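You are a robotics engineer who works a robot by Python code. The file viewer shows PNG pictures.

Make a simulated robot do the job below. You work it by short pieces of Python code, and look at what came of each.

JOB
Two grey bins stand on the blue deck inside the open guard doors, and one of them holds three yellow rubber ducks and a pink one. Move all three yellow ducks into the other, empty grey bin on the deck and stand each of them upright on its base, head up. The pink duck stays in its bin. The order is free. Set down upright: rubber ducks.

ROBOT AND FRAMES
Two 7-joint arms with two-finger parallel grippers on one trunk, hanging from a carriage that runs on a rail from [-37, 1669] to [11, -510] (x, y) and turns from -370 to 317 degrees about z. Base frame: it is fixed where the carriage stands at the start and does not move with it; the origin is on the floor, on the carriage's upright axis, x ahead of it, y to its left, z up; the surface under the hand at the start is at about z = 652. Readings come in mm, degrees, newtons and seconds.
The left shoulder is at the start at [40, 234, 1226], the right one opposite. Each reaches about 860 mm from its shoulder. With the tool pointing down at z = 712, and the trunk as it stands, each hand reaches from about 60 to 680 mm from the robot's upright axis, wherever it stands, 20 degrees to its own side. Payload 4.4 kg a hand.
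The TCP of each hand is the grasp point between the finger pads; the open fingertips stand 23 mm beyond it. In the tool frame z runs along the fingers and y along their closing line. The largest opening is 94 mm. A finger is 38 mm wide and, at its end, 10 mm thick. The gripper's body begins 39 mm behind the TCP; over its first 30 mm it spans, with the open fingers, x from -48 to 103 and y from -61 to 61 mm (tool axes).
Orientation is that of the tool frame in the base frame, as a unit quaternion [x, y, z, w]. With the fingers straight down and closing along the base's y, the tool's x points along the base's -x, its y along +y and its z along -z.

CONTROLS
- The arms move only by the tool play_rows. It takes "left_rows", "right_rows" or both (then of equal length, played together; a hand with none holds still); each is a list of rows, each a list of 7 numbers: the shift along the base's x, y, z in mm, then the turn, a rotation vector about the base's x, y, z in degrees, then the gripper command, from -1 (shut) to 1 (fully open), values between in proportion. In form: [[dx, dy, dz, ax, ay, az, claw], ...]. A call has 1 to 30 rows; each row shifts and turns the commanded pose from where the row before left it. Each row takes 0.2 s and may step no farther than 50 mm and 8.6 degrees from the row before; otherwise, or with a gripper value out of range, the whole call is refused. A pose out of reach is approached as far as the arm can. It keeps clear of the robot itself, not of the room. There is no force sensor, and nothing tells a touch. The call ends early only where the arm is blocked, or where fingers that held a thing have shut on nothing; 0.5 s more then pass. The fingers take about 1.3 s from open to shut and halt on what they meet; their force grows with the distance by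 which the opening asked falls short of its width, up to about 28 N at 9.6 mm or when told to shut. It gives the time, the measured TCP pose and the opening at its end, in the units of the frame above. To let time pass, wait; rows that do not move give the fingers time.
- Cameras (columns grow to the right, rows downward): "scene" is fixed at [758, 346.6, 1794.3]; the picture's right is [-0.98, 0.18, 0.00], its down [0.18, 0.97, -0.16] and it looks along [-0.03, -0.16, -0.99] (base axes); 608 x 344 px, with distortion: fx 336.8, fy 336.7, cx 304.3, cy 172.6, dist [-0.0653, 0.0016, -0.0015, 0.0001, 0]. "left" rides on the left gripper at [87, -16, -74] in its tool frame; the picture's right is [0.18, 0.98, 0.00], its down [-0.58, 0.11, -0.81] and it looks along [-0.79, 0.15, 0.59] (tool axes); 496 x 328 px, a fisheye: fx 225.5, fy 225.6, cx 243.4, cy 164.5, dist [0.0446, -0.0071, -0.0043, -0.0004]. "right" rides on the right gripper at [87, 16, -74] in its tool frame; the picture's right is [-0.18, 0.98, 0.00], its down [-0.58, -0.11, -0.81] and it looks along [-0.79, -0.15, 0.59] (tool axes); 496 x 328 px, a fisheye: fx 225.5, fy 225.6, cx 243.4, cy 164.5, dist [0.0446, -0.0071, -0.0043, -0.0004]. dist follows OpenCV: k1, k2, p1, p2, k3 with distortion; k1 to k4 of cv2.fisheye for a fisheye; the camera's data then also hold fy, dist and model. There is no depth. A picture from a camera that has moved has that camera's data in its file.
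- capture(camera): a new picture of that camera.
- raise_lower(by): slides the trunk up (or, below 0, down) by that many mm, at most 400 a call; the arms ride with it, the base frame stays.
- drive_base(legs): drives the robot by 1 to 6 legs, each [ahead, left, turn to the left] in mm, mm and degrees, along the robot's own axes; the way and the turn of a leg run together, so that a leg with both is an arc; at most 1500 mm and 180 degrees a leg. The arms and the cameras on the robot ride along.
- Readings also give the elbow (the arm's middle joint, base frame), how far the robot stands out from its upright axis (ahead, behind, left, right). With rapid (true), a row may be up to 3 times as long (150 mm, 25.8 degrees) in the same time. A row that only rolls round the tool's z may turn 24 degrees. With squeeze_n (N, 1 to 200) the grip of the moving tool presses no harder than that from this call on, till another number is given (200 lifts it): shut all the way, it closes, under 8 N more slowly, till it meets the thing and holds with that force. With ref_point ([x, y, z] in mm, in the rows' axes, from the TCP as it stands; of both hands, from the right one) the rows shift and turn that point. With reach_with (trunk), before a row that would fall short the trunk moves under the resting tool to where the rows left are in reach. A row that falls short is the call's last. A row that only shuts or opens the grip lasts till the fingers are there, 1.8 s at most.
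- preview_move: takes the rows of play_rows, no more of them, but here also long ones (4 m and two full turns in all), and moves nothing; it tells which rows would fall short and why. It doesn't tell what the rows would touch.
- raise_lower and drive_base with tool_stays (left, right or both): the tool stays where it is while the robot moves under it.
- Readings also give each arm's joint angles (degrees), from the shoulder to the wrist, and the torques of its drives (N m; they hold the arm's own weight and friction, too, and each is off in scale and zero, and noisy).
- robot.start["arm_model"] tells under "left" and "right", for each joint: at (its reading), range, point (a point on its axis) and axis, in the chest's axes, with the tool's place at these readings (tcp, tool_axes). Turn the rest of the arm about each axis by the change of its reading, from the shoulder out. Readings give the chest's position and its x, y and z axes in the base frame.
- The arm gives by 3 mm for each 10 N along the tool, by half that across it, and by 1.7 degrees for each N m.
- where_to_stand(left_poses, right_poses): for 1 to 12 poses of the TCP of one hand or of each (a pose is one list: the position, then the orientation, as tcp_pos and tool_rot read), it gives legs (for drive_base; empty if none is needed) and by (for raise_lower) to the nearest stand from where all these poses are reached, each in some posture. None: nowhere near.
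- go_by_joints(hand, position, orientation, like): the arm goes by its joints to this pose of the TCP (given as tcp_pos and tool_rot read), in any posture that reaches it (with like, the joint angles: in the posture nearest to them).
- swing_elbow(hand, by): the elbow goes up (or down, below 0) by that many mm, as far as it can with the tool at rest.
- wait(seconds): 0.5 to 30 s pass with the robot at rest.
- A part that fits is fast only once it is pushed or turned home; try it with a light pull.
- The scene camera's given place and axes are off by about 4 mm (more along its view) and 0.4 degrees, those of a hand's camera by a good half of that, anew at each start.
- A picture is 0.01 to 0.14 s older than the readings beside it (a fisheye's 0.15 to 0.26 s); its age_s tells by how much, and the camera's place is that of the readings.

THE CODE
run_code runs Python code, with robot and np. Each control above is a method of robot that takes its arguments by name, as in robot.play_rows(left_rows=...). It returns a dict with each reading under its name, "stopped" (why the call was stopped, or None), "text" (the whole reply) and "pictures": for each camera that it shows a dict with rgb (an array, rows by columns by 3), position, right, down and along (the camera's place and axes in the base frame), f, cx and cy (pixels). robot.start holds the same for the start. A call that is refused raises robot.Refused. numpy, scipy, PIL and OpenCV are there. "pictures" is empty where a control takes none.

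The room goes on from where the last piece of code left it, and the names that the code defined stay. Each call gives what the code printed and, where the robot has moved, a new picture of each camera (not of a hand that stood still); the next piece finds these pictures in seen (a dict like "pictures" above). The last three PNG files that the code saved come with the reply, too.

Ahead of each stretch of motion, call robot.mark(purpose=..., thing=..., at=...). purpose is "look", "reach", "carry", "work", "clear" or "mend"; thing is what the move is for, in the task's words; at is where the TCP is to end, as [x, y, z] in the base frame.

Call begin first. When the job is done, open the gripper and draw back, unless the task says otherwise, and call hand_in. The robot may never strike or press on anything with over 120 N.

Request:
begin()

```text
The code runs in /workdir/runs/start0.
t: 0.0
left_tcp_pos: [409.0, 242.2, 1005.8]
left_tool_rot: [0.0, 1.0, 0.0, 0.0]
left_gripper_width: 93.8
left_joint angles: [45.4, 48.8, -45.8, 126.4, 71.0, -111.7, 62.8]
left_joint torques: [19.21, 5.09, 8.16, 2.18, -0.12, 0.01, -0.01]
left_elbow: [239.6, 500.9, 1058.0]
right_tcp_pos: [559.1, -61.3, 965.4]
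right_tool_rot: [0.0, 1.0, 0.001, 0.0]
right_gripper_width: 94.2
right_joint angles: [51.1, 9.9, -45.3, 85.9, 44.0, -115.2, 49.2]
right_joint torques: [22.12, -2.41, 5.4, 5.64, -0.09, 0.06, -0.05]
right_elbow: [344.4, -278.3, 1010.1]
trunk travel left (down, up): [-363.0, 407.0]
robot x, y, heading: [0.1, -3.8, -0.2]
stands out: [614.0, 94.0, 582.0, 355.0]
chest position: [0.4, 0.3, 1227.1]
chest axes: [[1.0, 0.0, 0.0], [0.0, 1.0, 0.0], [0.0, 0.0, 1.0]]
at 0 s; pictures: scene, right, left
```

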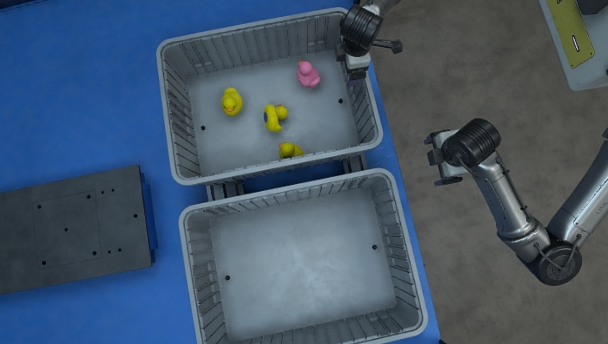

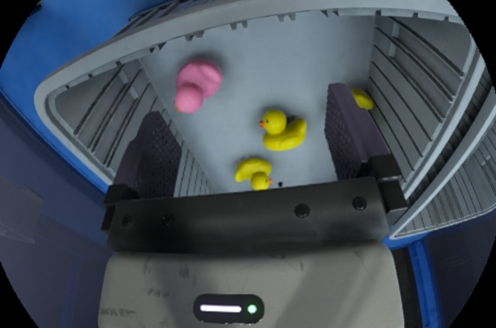

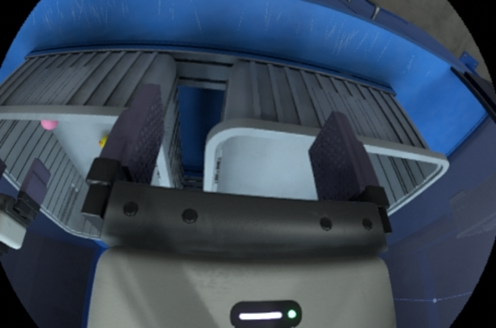

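```python
import cv2, json
from PIL import Image
S=robot.start
print(S.keys())
for k,v in S['pictures'].items():
    print(k,{a:b for a,b in v.items() if a!='rgb'})
print(S['arm_model'])
def up(rgb,name,box=None,s=3):
    im=Image.fromarray(rgb)
    if box: im=im.crop(box)
    im=im.resize((int(im.width*s),int(im.height*s)),Image.BICUBIC); im.save(name)
up(S['pictures']['scene']['rgb'],'a.png',(140,0,440,344),3.5)
up(S['pictures']['scene']['rgb'],'b.png',(200,45,340,175),8)
up(S['pictures']['right']['rgb'],'c.png',(140,30,400,220),5)
```

```text
dict_keys(['stopped', 'text', 't', 'left_tcp_pos', 'left_tool_rot', 'left_gripper_width', 'left_joint angles', 'left_joint torques', 'left_elbow', 'right_tcp_pos', 'right_tool_rot', 'right_gripper_width', 'right_joint angles', 'right_joint torques', 'right_elbow', 'trunk travel left (down, up)', 'robot x, y, heading', 'stands out', 'chest position', 'chest axes', 'pictures', 'arm_model'])
scene {'position': array([ 758. ,  346.6, 1794.3]), 'right': array([-0.9831,  0.1831,  0.    ]), 'down': array([ 0.1806,  0.9699, -0.1635]), 'along': array([-0.0299, -0.1607, -0.9865]), 'f': 336.8, 'cx': 304.3, 'cy': 172.6, 'fy': 336.7, 'dist': array([-0.0653,  0.0016, -0.0015,  0.0001,  0.    ]), 'model': 'radial', 'age_s': 0.019}
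right {'position': array([ 471.6,  -45.6, 1040.1]), 'right': array([ 0.1833,  0.9831, -0.0017]), 'down': array([ 0.5817, -0.1071,  0.8063]), 'along': array([ 0.7925, -0.1487, -0.5914]), 'f': 225.5, 'cx': 243.4, 'cy': 164.5, 'fy': 225.6, 'dist': array([ 0.0446, -0.0071, -0.0043, -0.0004]), 'model': 'fisheye', 'age_s': 0.174}
left {'position': array([ 322.2,  226.8, 1080.4]), 'right': array([-1.846e-01,  9.828e-01, -5.000e-04]), 'down': array([0.5815, 0.1097, 0.8061]), 'along': array([ 0.7923,  0.1485, -0.5918]), 'f': 225.5, 'cx': 243.4, 'cy': 164.5, 'fy': 225.6, 'dist': array([ 0.0446, -0.0071, -0.0043, -0.0004]), 'model': 'fisheye', 'age_s': 0.233}
{'left': {'at': [45.4, 48.82, -45.77, 126.42, 71.03, -111.68, 62.8], 'range': [[-66.0, 170.0], [-23.0, 147.0], [-147.0, 147.0], [2.0, 144.0], [-164.0, 164.0], [-115.0, 115.0], [-172.0, 172.0]], 'point': [[40.0, 161.4, 0.0], [40.0, 234.3, 0.0], [92.7, 318.9, -51.9], [242.9, 501.5, -169.4], [315.1, 425.6, -140.4], [409.2, 242.6, -58.7], [409.2, 242.6, -113.7]], 'axis': [[0.0, -1.0, 0.0], [0.7022, 0.0, 0.712], [-0.4688, -0.7527, 0.4623], [-0.1294, -0.4592, -0.8788], [-0.4248, 0.8265, -0.3694], [-0.8894, -0.4571, 0.0], [0.0, 0.0, 1.0]], 'slides': [False, False, False, False, False, False, False], 'tcp': [409.2, 242.6, -220.7], 'tool_axes': [[-1.0, 0.0, 0.0], [0.0, 1.0, 0.0], [0.0, 0.0, -1.0]]}, 'right': {'at': [51.06, 9.89, -45.26, 85.9, 43.95, -115.16, 49.24], 'range': [[-66.0, 170.0], [-23.0, 147.0], [-147.0, 147.0], [2.0, 144.0], [-164.0, 164.0], [-115.0, 115.0], [-172.0, 172.0]], 'point': [[40.0, -161.4, 0.0], [40.0, -234.4, 0.0], [126.1, -253.7, -69.5], [343.7, -276.8, -217.1], [428.0, -212.3, -193.2], [558.7, -60.6, -99.1], [558.8, -60.6, -154.1]], 'axis': [[0.0, -1.0, 0.0], [-0.6285, 0.0, -0.7778], [0.7662, -0.1718, -0.6192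], [0.3524, -0.6934, 0.6285], [0.5908, 0.6857, 0.4253], [0.7575, -0.6529, 0.0004], [0.0003, -0.0002, -1.0]], 'slides': [False, False, False, False, False, False, False], 'tcp': [558.8, -60.6, -261.1], 'tool_axes': [[-1.0, 0.0001, -0.0003], [0.0001, 1.0, -0.0002], [0.0003, -0.0002, -1.0]]}}
at 0 s; pictures: a.png, b.png, c.png
```

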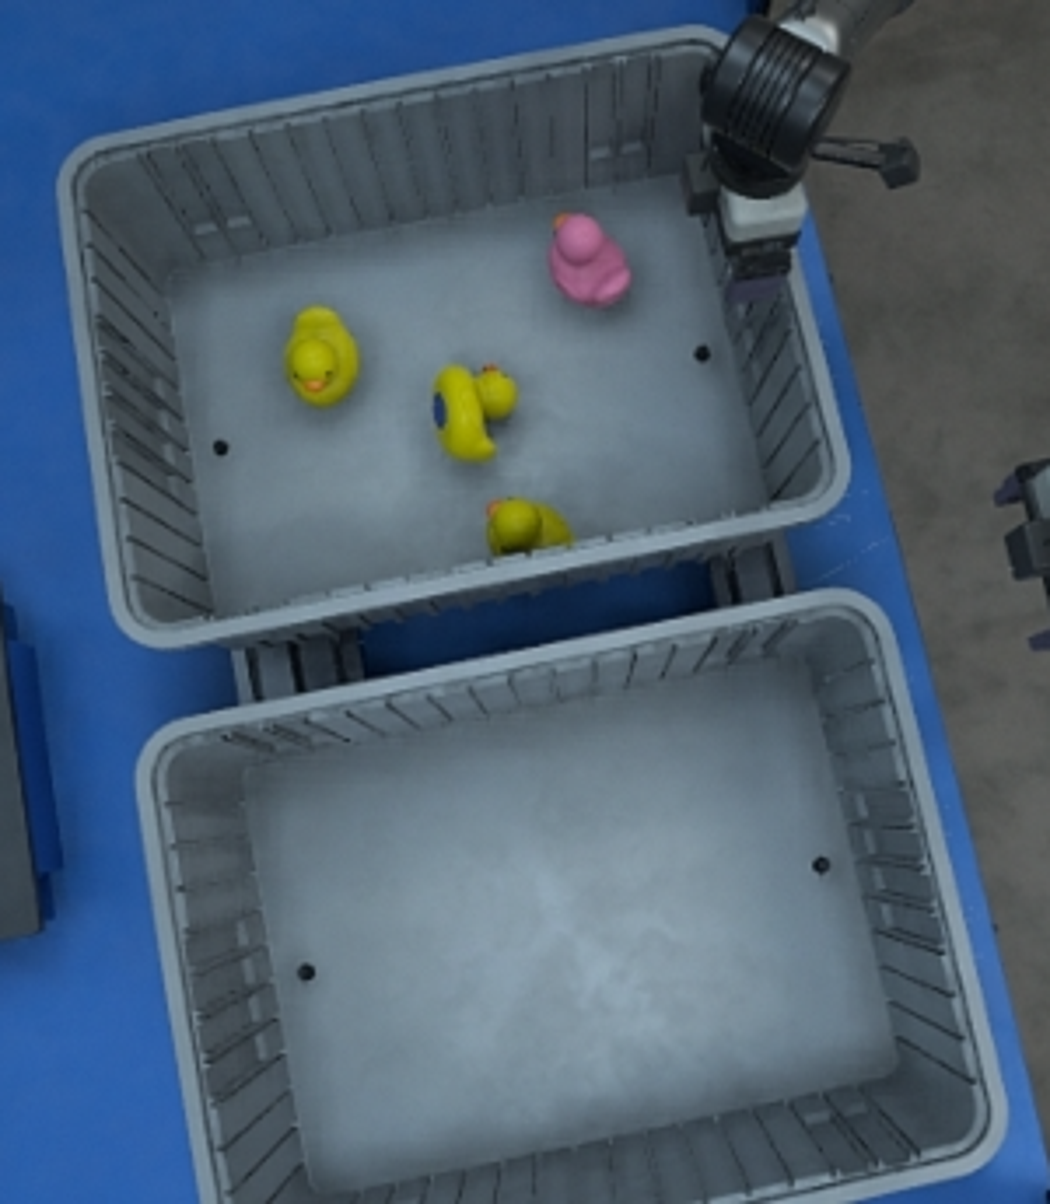

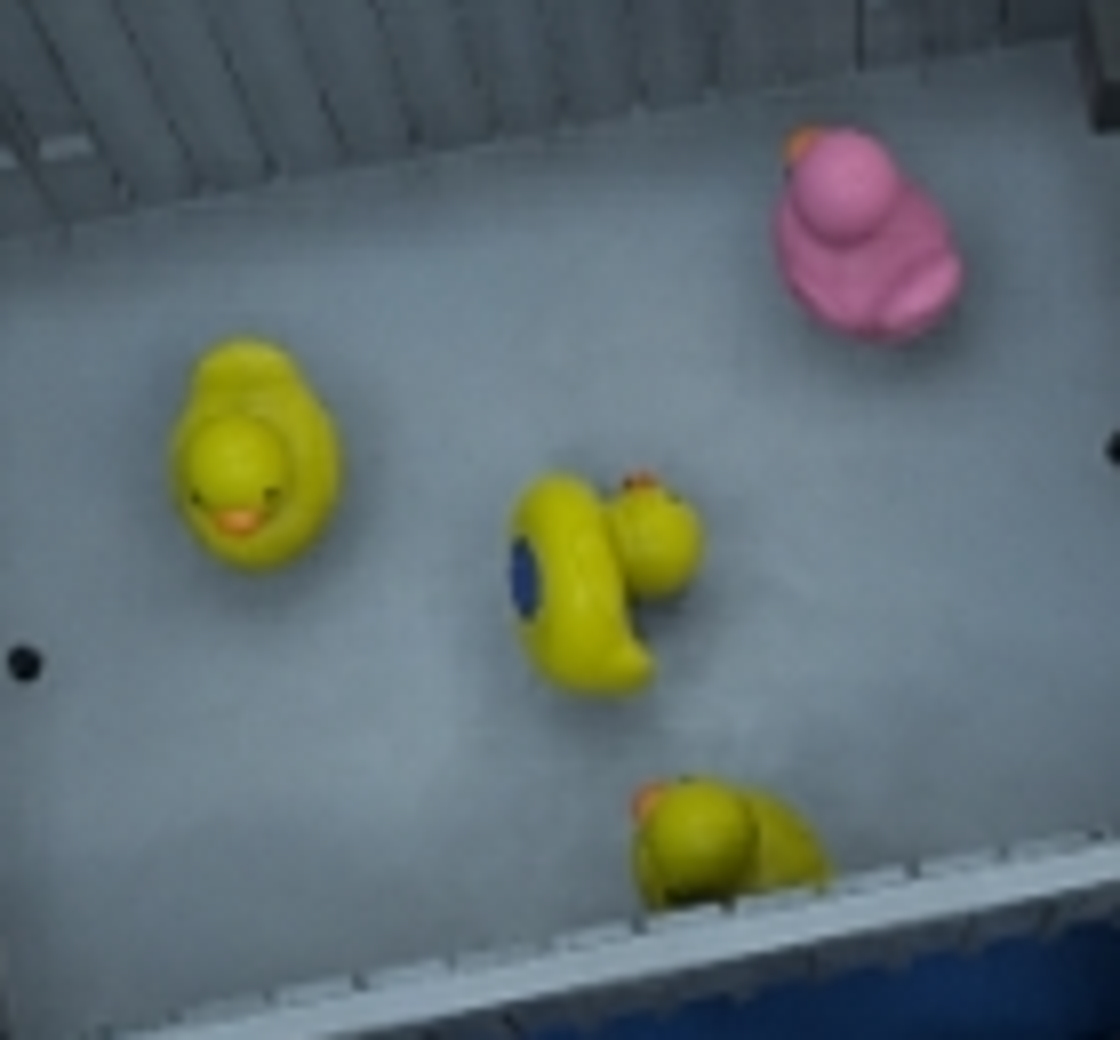

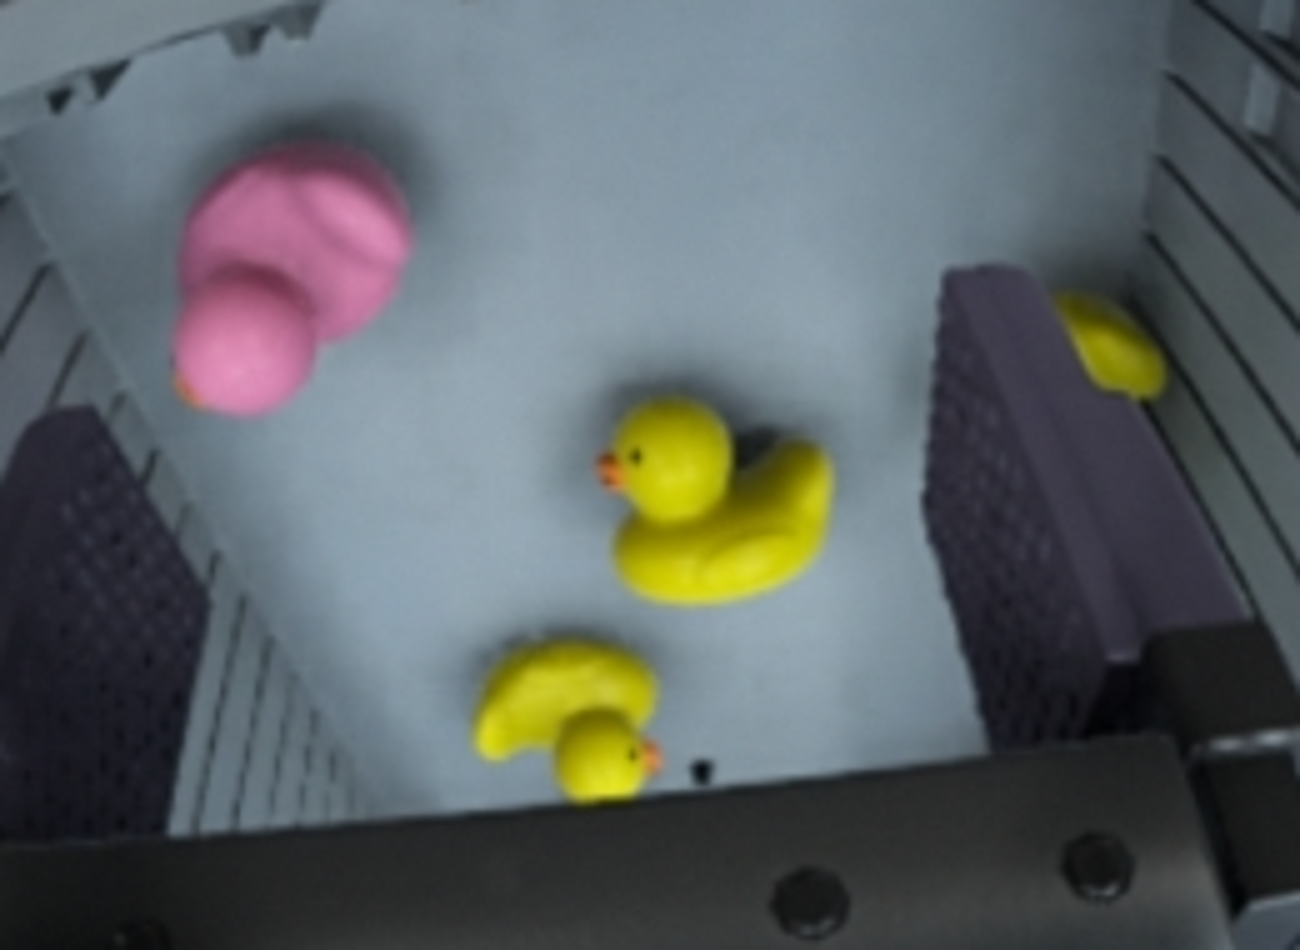

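```python
from scipy.spatial.transform import Rotation as R, Slerp
def ray(c,u,v):
    K=np.array([[c['f'],0,c['cx']],[0,c['fy'],c['cy']],[0,0,1.]])
    p=np.array([[[u,v]]],float)
    if c['model']=='fisheye': n=cv2.fisheye.undistortPoints(p,K,np.array(c['dist'],float)[:4])[0,0]
    else: n=cv2.undistortPoints(p,K,np.array(c['dist'],float))[0,0]
    d=n[0]*np.array(c['right'])+n[1]*np.array(c['down'])+np.array(c['along'])
    return np.array(c['position'],float),d/np.linalg.norm(d)
def proj(c,P):
    P=np.atleast_2d(np.array(P,float))-c['position']
    X=np.stack([P@c['right'],P@c['down'],P@c['along']],1)
    if c['model']=='fisheye':
        r=np.hypot(X[:,0],X[:,1]); th=np.arctan2(r,X[:,2]); k=c['dist']
        td=th*(1+k[0]*th**2+k[1]*th**4+k[2]*th**6+k[3]*th**8)
        s=td/np.maximum(r,1e-9)
        return np.stack([c['f']*X[:,0]*s+c['cx'],c['fy']*X[:,1]*s+c['cy']],1)
    K=np.array([[c['f'],0,c['cx']],[0,c['fy'],c['cy']],[0,0,1.]])
    return cv2.projectPoints(X,np.zeros(3),np.zeros(3),K,np.array(c['dist'],float))[0][:,0]
def onz(c,u,v,z):
    o,d=ray(c,u,v); return o+d*(z-o[2])/d[2]
def tri(*obs):
    A=np.zeros((3,3));b=np.zeros(3);rs=[]
    for c,u,v in obs:
        o,d=ray(c,u,v);M=np.eye(3)-np.outer(d,d);A+=M;b+=M@o;rs.append((o,M))
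    P=np.linalg.solve(A,b)
    return P.round(1),[round(np.linalg.norm(M@(P-o)),1) for o,M in rs]
np.set_printoptions(suppress=True,precision=1,linewidth=150)
sc,rc,lc=[S['pictures'][k] for k in('scene','right','left')]
A=lambda x,y:(sc,140+x/3.5-.5,y/3.5-.5)
B=lambda x,y:(sc,200+x/8-.5,45+y/8-.5)
C=lambda x,y:(rc,140+x/5-.5,30+y/5-.5)
print('pink head',tri(B(845,183),C(245,345)))
print('lying head',tri(B(655,543),C(672,457)))
print('lying beak',tri(B(641,482),C(607,470)))
print('lying tail',tri(B(645,668),C(810,452)))
print('far head',tri(B(238,465),C(601,755)))
print('far beak',tri(B(238,523),C(652,760)))
print('hole',tri(B(24,663),C(702,771)))
up(rc['rgb'],'a.png',None,3); up(lc['rgb'],'b.png',None,3); up(sc['rgb'],'c.png',None,2.5)
```

```text
pink head (array([ 659.8, -166.5,  762.7]), [np.float64(0.3), np.float64(0.3)])
lying head (array([763.8, -41.3, 727.6]), [np.float64(1.3), np.float64(1.3)])
lying beak (array([764.7, -66.9, 730.1]), [np.float64(0.5), np.float64(0.5)])
lying tail (array([776.5,  10.7, 721.3]), [np.float64(0.5), np.float64(0.5)])
far head (array([924.1, -92.5, 755.6]), [np.float64(1.7), np.float64(1.7)])
far beak (array([927.3, -67.8, 758.7]), [np.float64(0.7), np.float64(0.7)])
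hole (array([1034.5,  -45. ,  703.7]), [np.float64(1.3), np.float64(1.3)])
at 0 s; pictures: a.png, b.png, c.png
```

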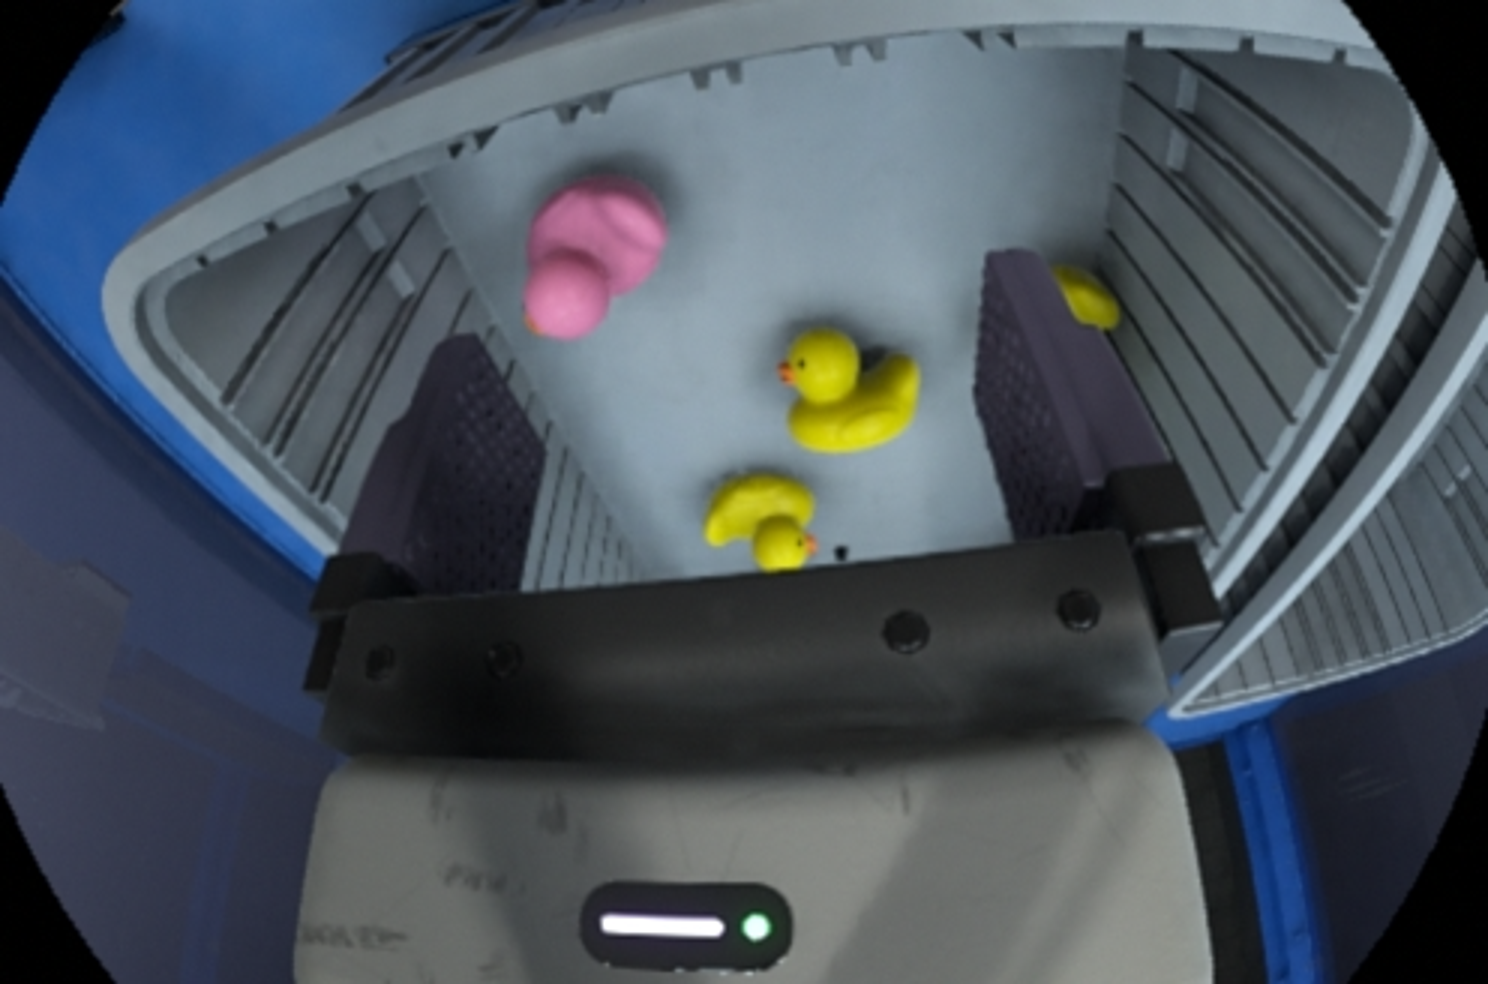

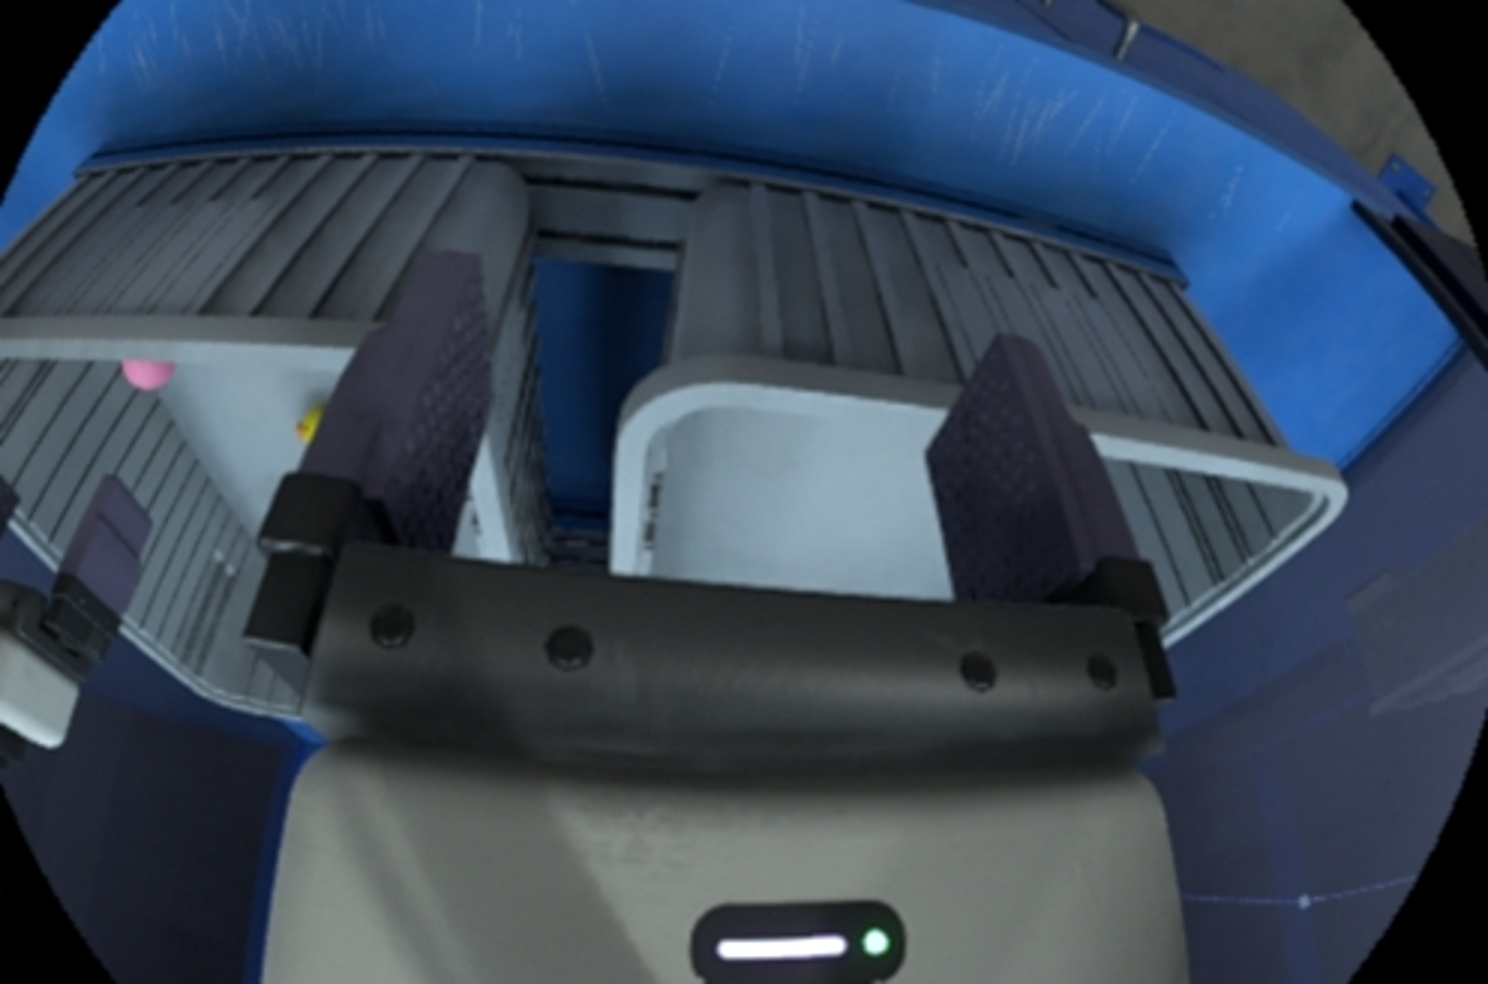

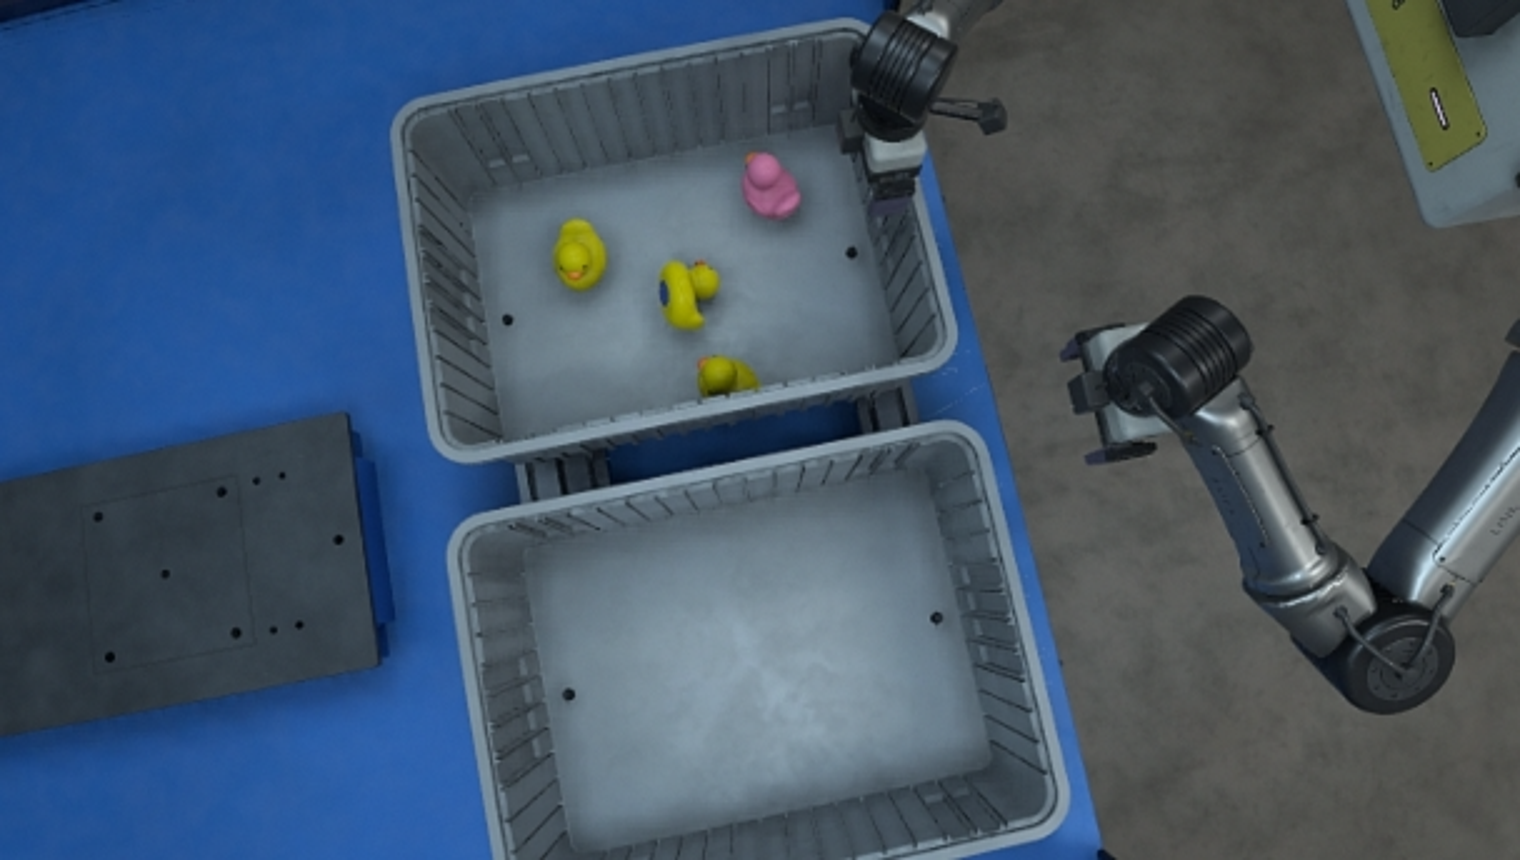

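```python
Rr=lambda x,y:(rc,x/3-.5,y/3-.5)
L=lambda x,y:(lc,x/3-.5,y/3-.5)
for z in (860,880,900):
    print(z)
    for n,p in dict(b1_farR=A(68,160),b1_nearR=A(720,33),b1_nearL=A(838,500),b1_farL=A(132,635),b2_farR=A(152,742),b2_nearR=A(873,603),b2_nearL=A(995,1150)).items():
        print('  ',n,onz(*p,z))
    print('  right cam b1 nearR',onz(*Rr(108,280),z),' left cam b2 nearR',onz(*L(645,395),z),'b2 nearL',onz(*L(1342,490),z))
for n,p in dict(b1_farR=A(168,275),b1_nearR=A(700,172),b1_near=A(770,500),b1_far=A(215,610),b2_farR=A(245,768),b2_nearR=A(805,660),b2_nearL=A(897,1070),b2_farL=A(315,1195),h1=A(220,447),h2=A(702,354),h3=A(306,972),h4=A(821,865)).items():
    print('floor',n,onz(*p,702))
print(tri(A(700,172),Rr(412,170)))
for n,p,z in [('wall head',B(700,838),760),('wall beak',B(647,803),760),('wall body',B(830,878),725),('far body L',B(170,470),722),('far body R',B(340,470),722),('far front',B(255,573),722),('far tail',B(245,338),745),('lying front',B(560,474),727),('lying back',B(600,697),727),('lying base',B(522,577),735)]:
    print(n,onz(*p,z))
```

```text
860
   b1_farR [1095.9 -276.5  860. ]
   b1_nearR [ 510.2 -289.3  860. ]
   b1_nearL [503.5 147.3 860. ]
   b1_farL [1087.4  152.3  860. ]
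   b2_farR [1082.3  240.7  860. ]
   b2_nearR [494.3 236.  860. ]
   b2_nearL [493.  667.5 860. ]
  right cam b1 nearR [ 526.3 -308.   860. ]  left cam b2 nearR [547.9 228.3 860. ] b2 nearL [529.4 715.2 860. ]
880
   b1_farR [1088.6 -263.2  880. ]
   b1_nearR [ 515.5 -275.7  880. ]
   b1_nearL [508.9 151.5 880. ]
   b1_farL [1080.3  156.4  880. ]
   b2_farR [1075.4  243.   880. ]
   b2_nearR [499.9 238.3 880. ]
   b2_nearL [498.7 660.7 880. ]
  right cam b1 nearR [ 520.2 -278.9  880. ]  left cam b2 nearR [527.4 228.1 880. ] b2 nearL [510.6 670.9 880. ]
900
   b1_farR [1081.4 -249.8  900. ]
   b1_nearR [ 520.8 -262.1  900. ]
   b1_nearL [514.4 155.8 900. ]
   b1_farL [1073.3  160.6  900. ]
   b2_farR [1068.4  245.3  900. ]
   b2_nearR [505.6 240.7 900. ]
   b2_nearL [504.3 653.8 900. ]
  right cam b1 nearR [ 514.1 -249.7  900. ]  left cam b2 nearR [506.9 228.  900. ] b2 nearL [491.8 626.6 900. ]
floor b1_farR [1064.8 -234.9  702. ]
floor b1_nearR [ 521.4 -244.9  702. ]
floor b1_near [524.7 101.7 702. ]
floor b1_far [1061.7  110.2  702. ]
floor b2_farR [1054.4  262.1  702. ]
floor b2_nearR [524.6 258.2 702. ]
floor b2_nearL [520.2 635.9 702. ]
floor b2_farL [1049.7  646.6  702. ]
floor h1 [1035.8  -47.6  702. ]
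floor h2 [559.  -54.1 702. ]
floor h3 [1026.6  453.6  702. ]
floor h4 [549.8 445.2 702. ]
(array([ 548.3, -177. ,  824.8]), [np.float64(1.2), np.float64(1.2)])
wall head [766.6  94.8 760. ]
wall beak [784.7  77.  760. ]
wall body [717.9 112.4 725. ]
far body L [ 958.5 -111.9  722. ]
far body R [887.9 -98.3 722. ]
far front [929.7 -60.2 722. ]
far tail [ 915.5 -153.4  745. ]
lying front [797.1 -77.3 727. ]
lying back [796.9  20.8 727. ]
lying base [819.5 -33.  735. ]
at 0 s; pictures: none, as the robot has not moved
```

```python
def ortho(c,z,xr,yr,s):
    xs=np.arange(xr[1],xr[0],-s); ys=np.arange(yr[1],yr[0],-s)
    X,Y=np.meshgrid(xs,ys,indexing='ij'); P=np.stack([X.ravel(),Y.ravel(),np.full(X.size,z)],1).astype(float)
    uv=proj(c,P).astype(np.float32)
    d=P-c['position']; ok=(d@c['along'])/np.linalg.norm(d,axis=1)>(0.3 if c['model']=='fisheye' else 0.62)
    uv[~ok]=-10
    im=cv2.remap(c['rgb'],uv[:,0].reshape(X.shape),uv[:,1].reshape(X.shape),cv2.INTER_CUBIC)
    return im
def grid(im,xr,yr,s,step):
    im=im.copy()
    for x in range(int(np.ceil(xr[0]/step)*step),int(xr[1]),step):
        r=int((xr[1]-x)/s); cv2.line(im,(0,r),(im.shape[1],r),(255,255,255),1); cv2.putText(im,str(x),(2,r-2),0,0.4,(255,80,80),1)
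    for y in range(int(np.ceil(yr[0]/step)*step),int(yr[1]),step):
        q=int((yr[1]-y)/s); cv2.line(im,(q,0),(q,im.shape[0]),(255,255,255),1); cv2.putText(im,str(y),(q+2,12),0,0.4,(255,80,80),1)
    return im
g=lambda im:(255*(im/255.)**0.6).astype(np.uint8)
xr,yr=(0,1400),(-1000,1400)
Image.fromarray(np.vstack([grid(g(ortho(c,652,xr,yr,3)),xr,yr,3,200) for c in (sc,lc,rc)])).save('a.png')
xr,yr=(-1200,1000),(-1200,1400)
Image.fromarray(grid(g(ortho(sc,0,xr,yr,3)),xr,yr,3,200)).save('b.png')
up(g(lc['rgb']),'c.png',(300,0,496,200),6)
# finger outline in the tool frame
Rt=R.from_quat(S['right_tool_rot']).as_matrix(); pt=np.array(S['right_tcp_pos'])
def ontool(p,y):
    o,d=ray(*p); o=Rt.T@(o-pt); d=Rt.T@d; return o+d*(y-o[1])/d[1]
for p in [(988,254),(975,390),(1012,535),(1085,487),(1030,355)]: print(ontool(Rr(*p),47))
for p in [(476,337),(546,450),(520,590),(420,560)]: print(ontool(Rr(*p),-47))
r=robot.preview_move(right_rows=[[100,0,-50,0,-30,0,1]]); print(r)
print(robot.where_to_stand(left_poses=[[924,-92,768,0,1,0,0]])['text'])
print(robot.where_to_stand(right_poses=[[924,-92,768,0,1,0,0]])['text'])
```

```text
[19.7 47.  20.7]
[-13.2  47.   20.3]
[-16.3  47.  -12.7]
[ 19.9  47.  -28.8]
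[18.7 47.  -3.8]
[ 17.8 -47.   21.1]
[-17.7 -47.   22.1]
[-18.7 -47.  -13.3]
[ 13.3 -47.  -25.3]
{'stopped': None, 'text': 'every row is in reach', 'every row is in reach': '', 'pictures': {}}
legs: None
by: None
legs: None
by: None
at 0 s; pictures: scene, a.png, b.png, c.png
```

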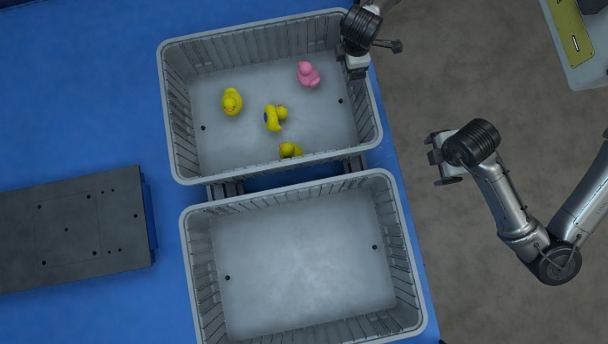

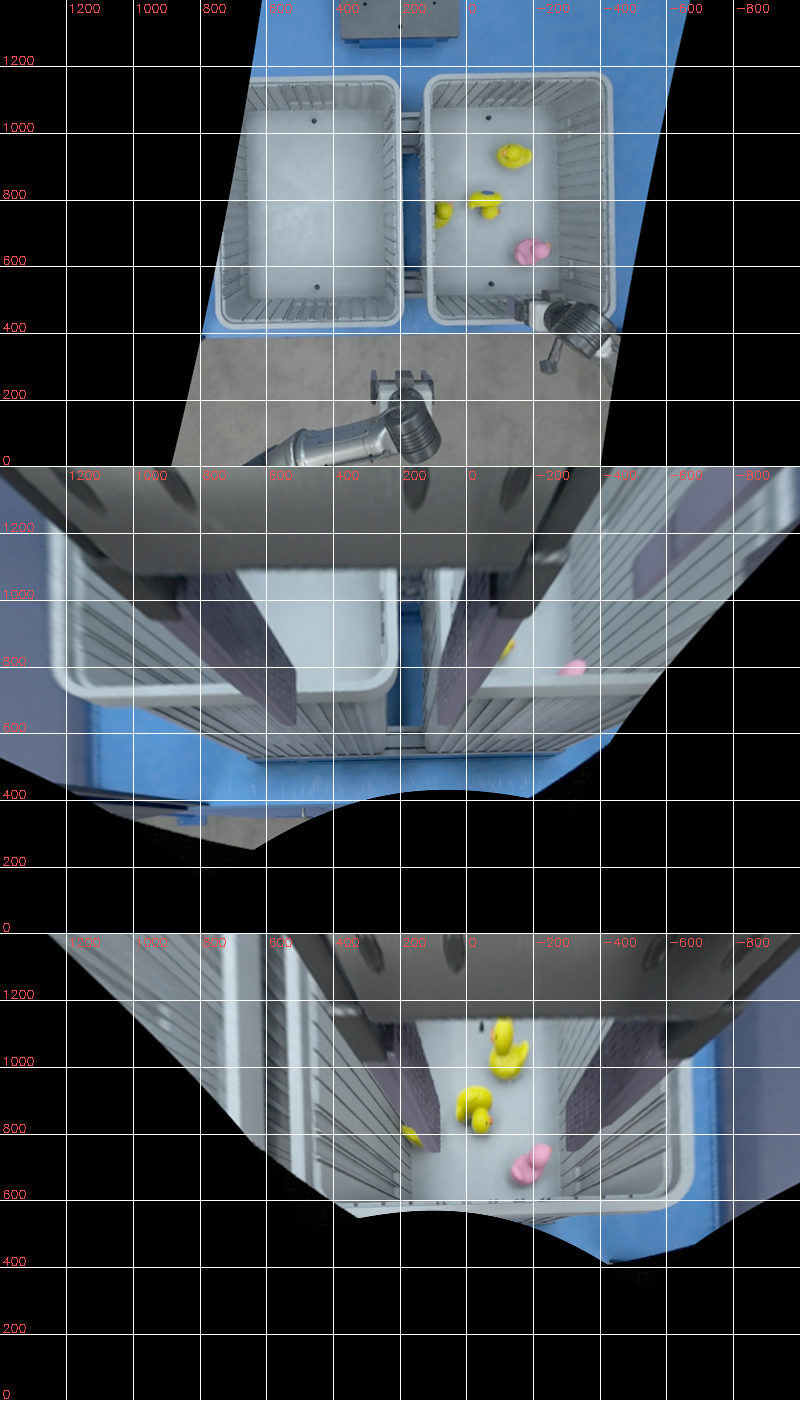

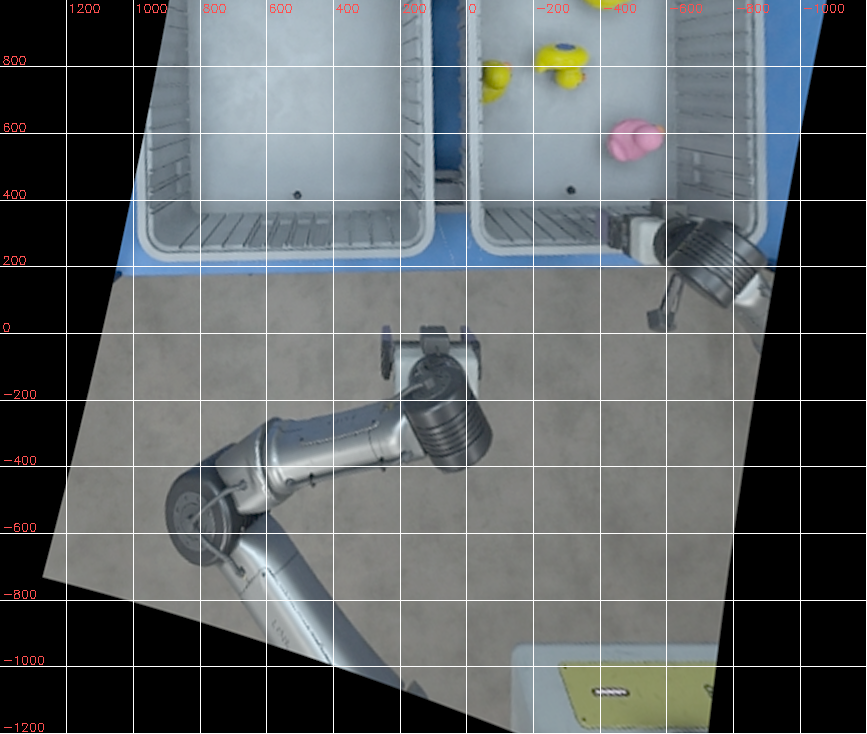

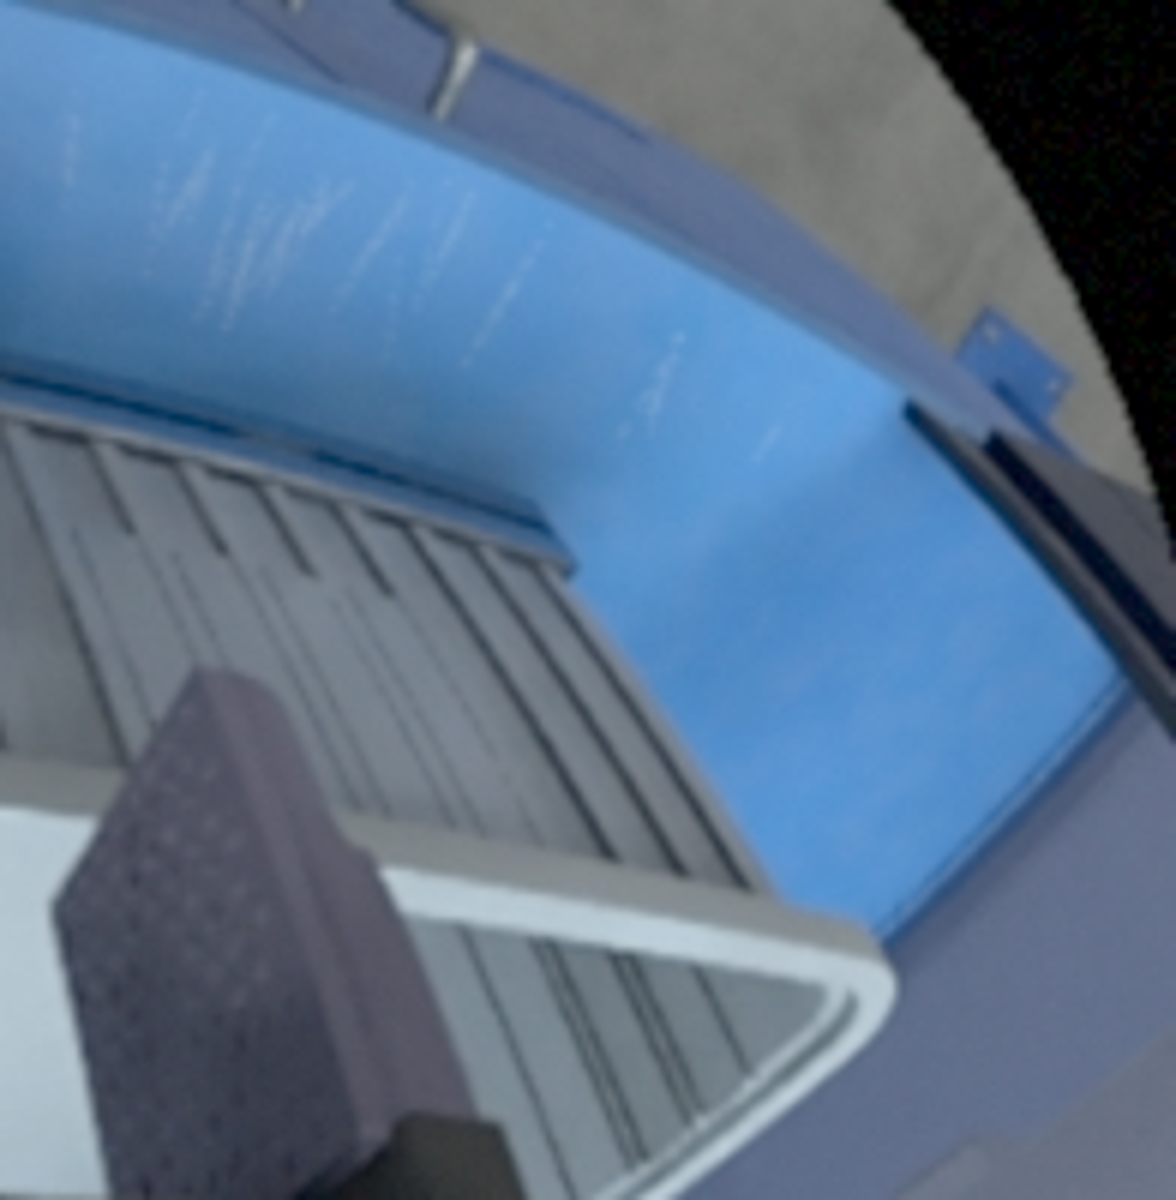

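```python
from scipy.optimize import least_squares, minimize
AM=S['arm_model']['right']
q0=np.array(AM['at']); PT=np.array(AM['point']); AX=np.array(AM['axis']); AX/=np.linalg.norm(AX,axis=1)[:,None]; RG=np.array(AM['range'])
def rod(a,t):
    K=np.array([[0,-a[2],a[1]],[a[2],0,-a[0]],[-a[1],a[0],0]]); return np.eye(3)+np.sin(t)*K+(1-np.cos(t))*K@K
def fk(q,ch):
    Rm=ch[1].copy(); t=np.array(ch[0],float); pts=[];axs=[]
    for i in range(7):
        pts.append(Rm@PT[i]+t); axs.append(Rm@AX[i])
        Ri=rod(AX[i],np.radians(q[i]-q0[i])); t=t+Rm@(PT[i]-Ri@PT[i]); Rm=Rm@Ri
    return Rm@np.array(AM['tcp'])+t, Rm@np.array(AM['tool_axes']).T, np.array(pts), np.array(axs)
def chest(y,h,z): return (np.array([-0.022*y,y,z]),R.from_euler('z',h,degrees=True).as_matrix())
ch0=chest(0,0,1227)
for e in (2,10,20,30,40,60,86):
    q=q0.copy();q[3]=e;p=fk(q,ch0)[2];print(e,np.linalg.norm(p[5]-p[1]))
def avg(cam,n=8):
    ps=[robot.capture(camera=cam)['pictures'][cam] for i in range(n)]
    c=dict(ps[-1]); c['rgb']=np.mean([p['rgb'] for p in ps],0).round().astype(np.uint8); return c
sc0=avg('scene'); rc0=avg('right')
def overlay(c,pts,name,box=None,s=4,col=(255,0,0),gam=True,rad=2):
    box=box or (0,0,c['rgb'].shape[1],c['rgb'].shape[0])
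    im=Image.fromarray(g(c['rgb']) if gam else c['rgb']).crop(box); im=np.array(im.resize((int(im.width*s),int(im.height*s)),Image.BICUBIC))
    if len(pts):
      for u,v in proj(c,pts): cv2.circle(im,(int(round((u+.5-box[0])*s)),int(round((v+.5-box[1])*s))),rad,col,-1)
    Image.fromarray(im).save(name)
pts=[]
for k in('left','right'):
    m=S['arm_model'][k]; P=np.array(m['point'])+S['chest position']; a=np.array(m['axis'])
    pts+=list(P)+[P[5]+a[5]*t for t in(-40,-20,20,40,60,80)]+[P[3]+a[3]*t for t in(-40,40)]
overlay(sc0,pts,'a.png',(320,0,608,300),4)
print(onz(sc0,356,5,652),onz(sc0,441,340,652))
up(sc0['rgb'],'b.png',(210,75,320,170),11)
up(g(lc['rgb']),'c.png',(0,130,130,328),5)
```

```text
2 700.8349018831433
10 702.6582411946067
20 700.1471991938315
30 692.3337111512953
40 679.2781406943823
60 637.8845492137956
86 555.5731261845882
[ 410.8 -440.4  652. ] [386.1 787.9 652. ]
at 0 s; pictures: a.png, b.png, c.png
```

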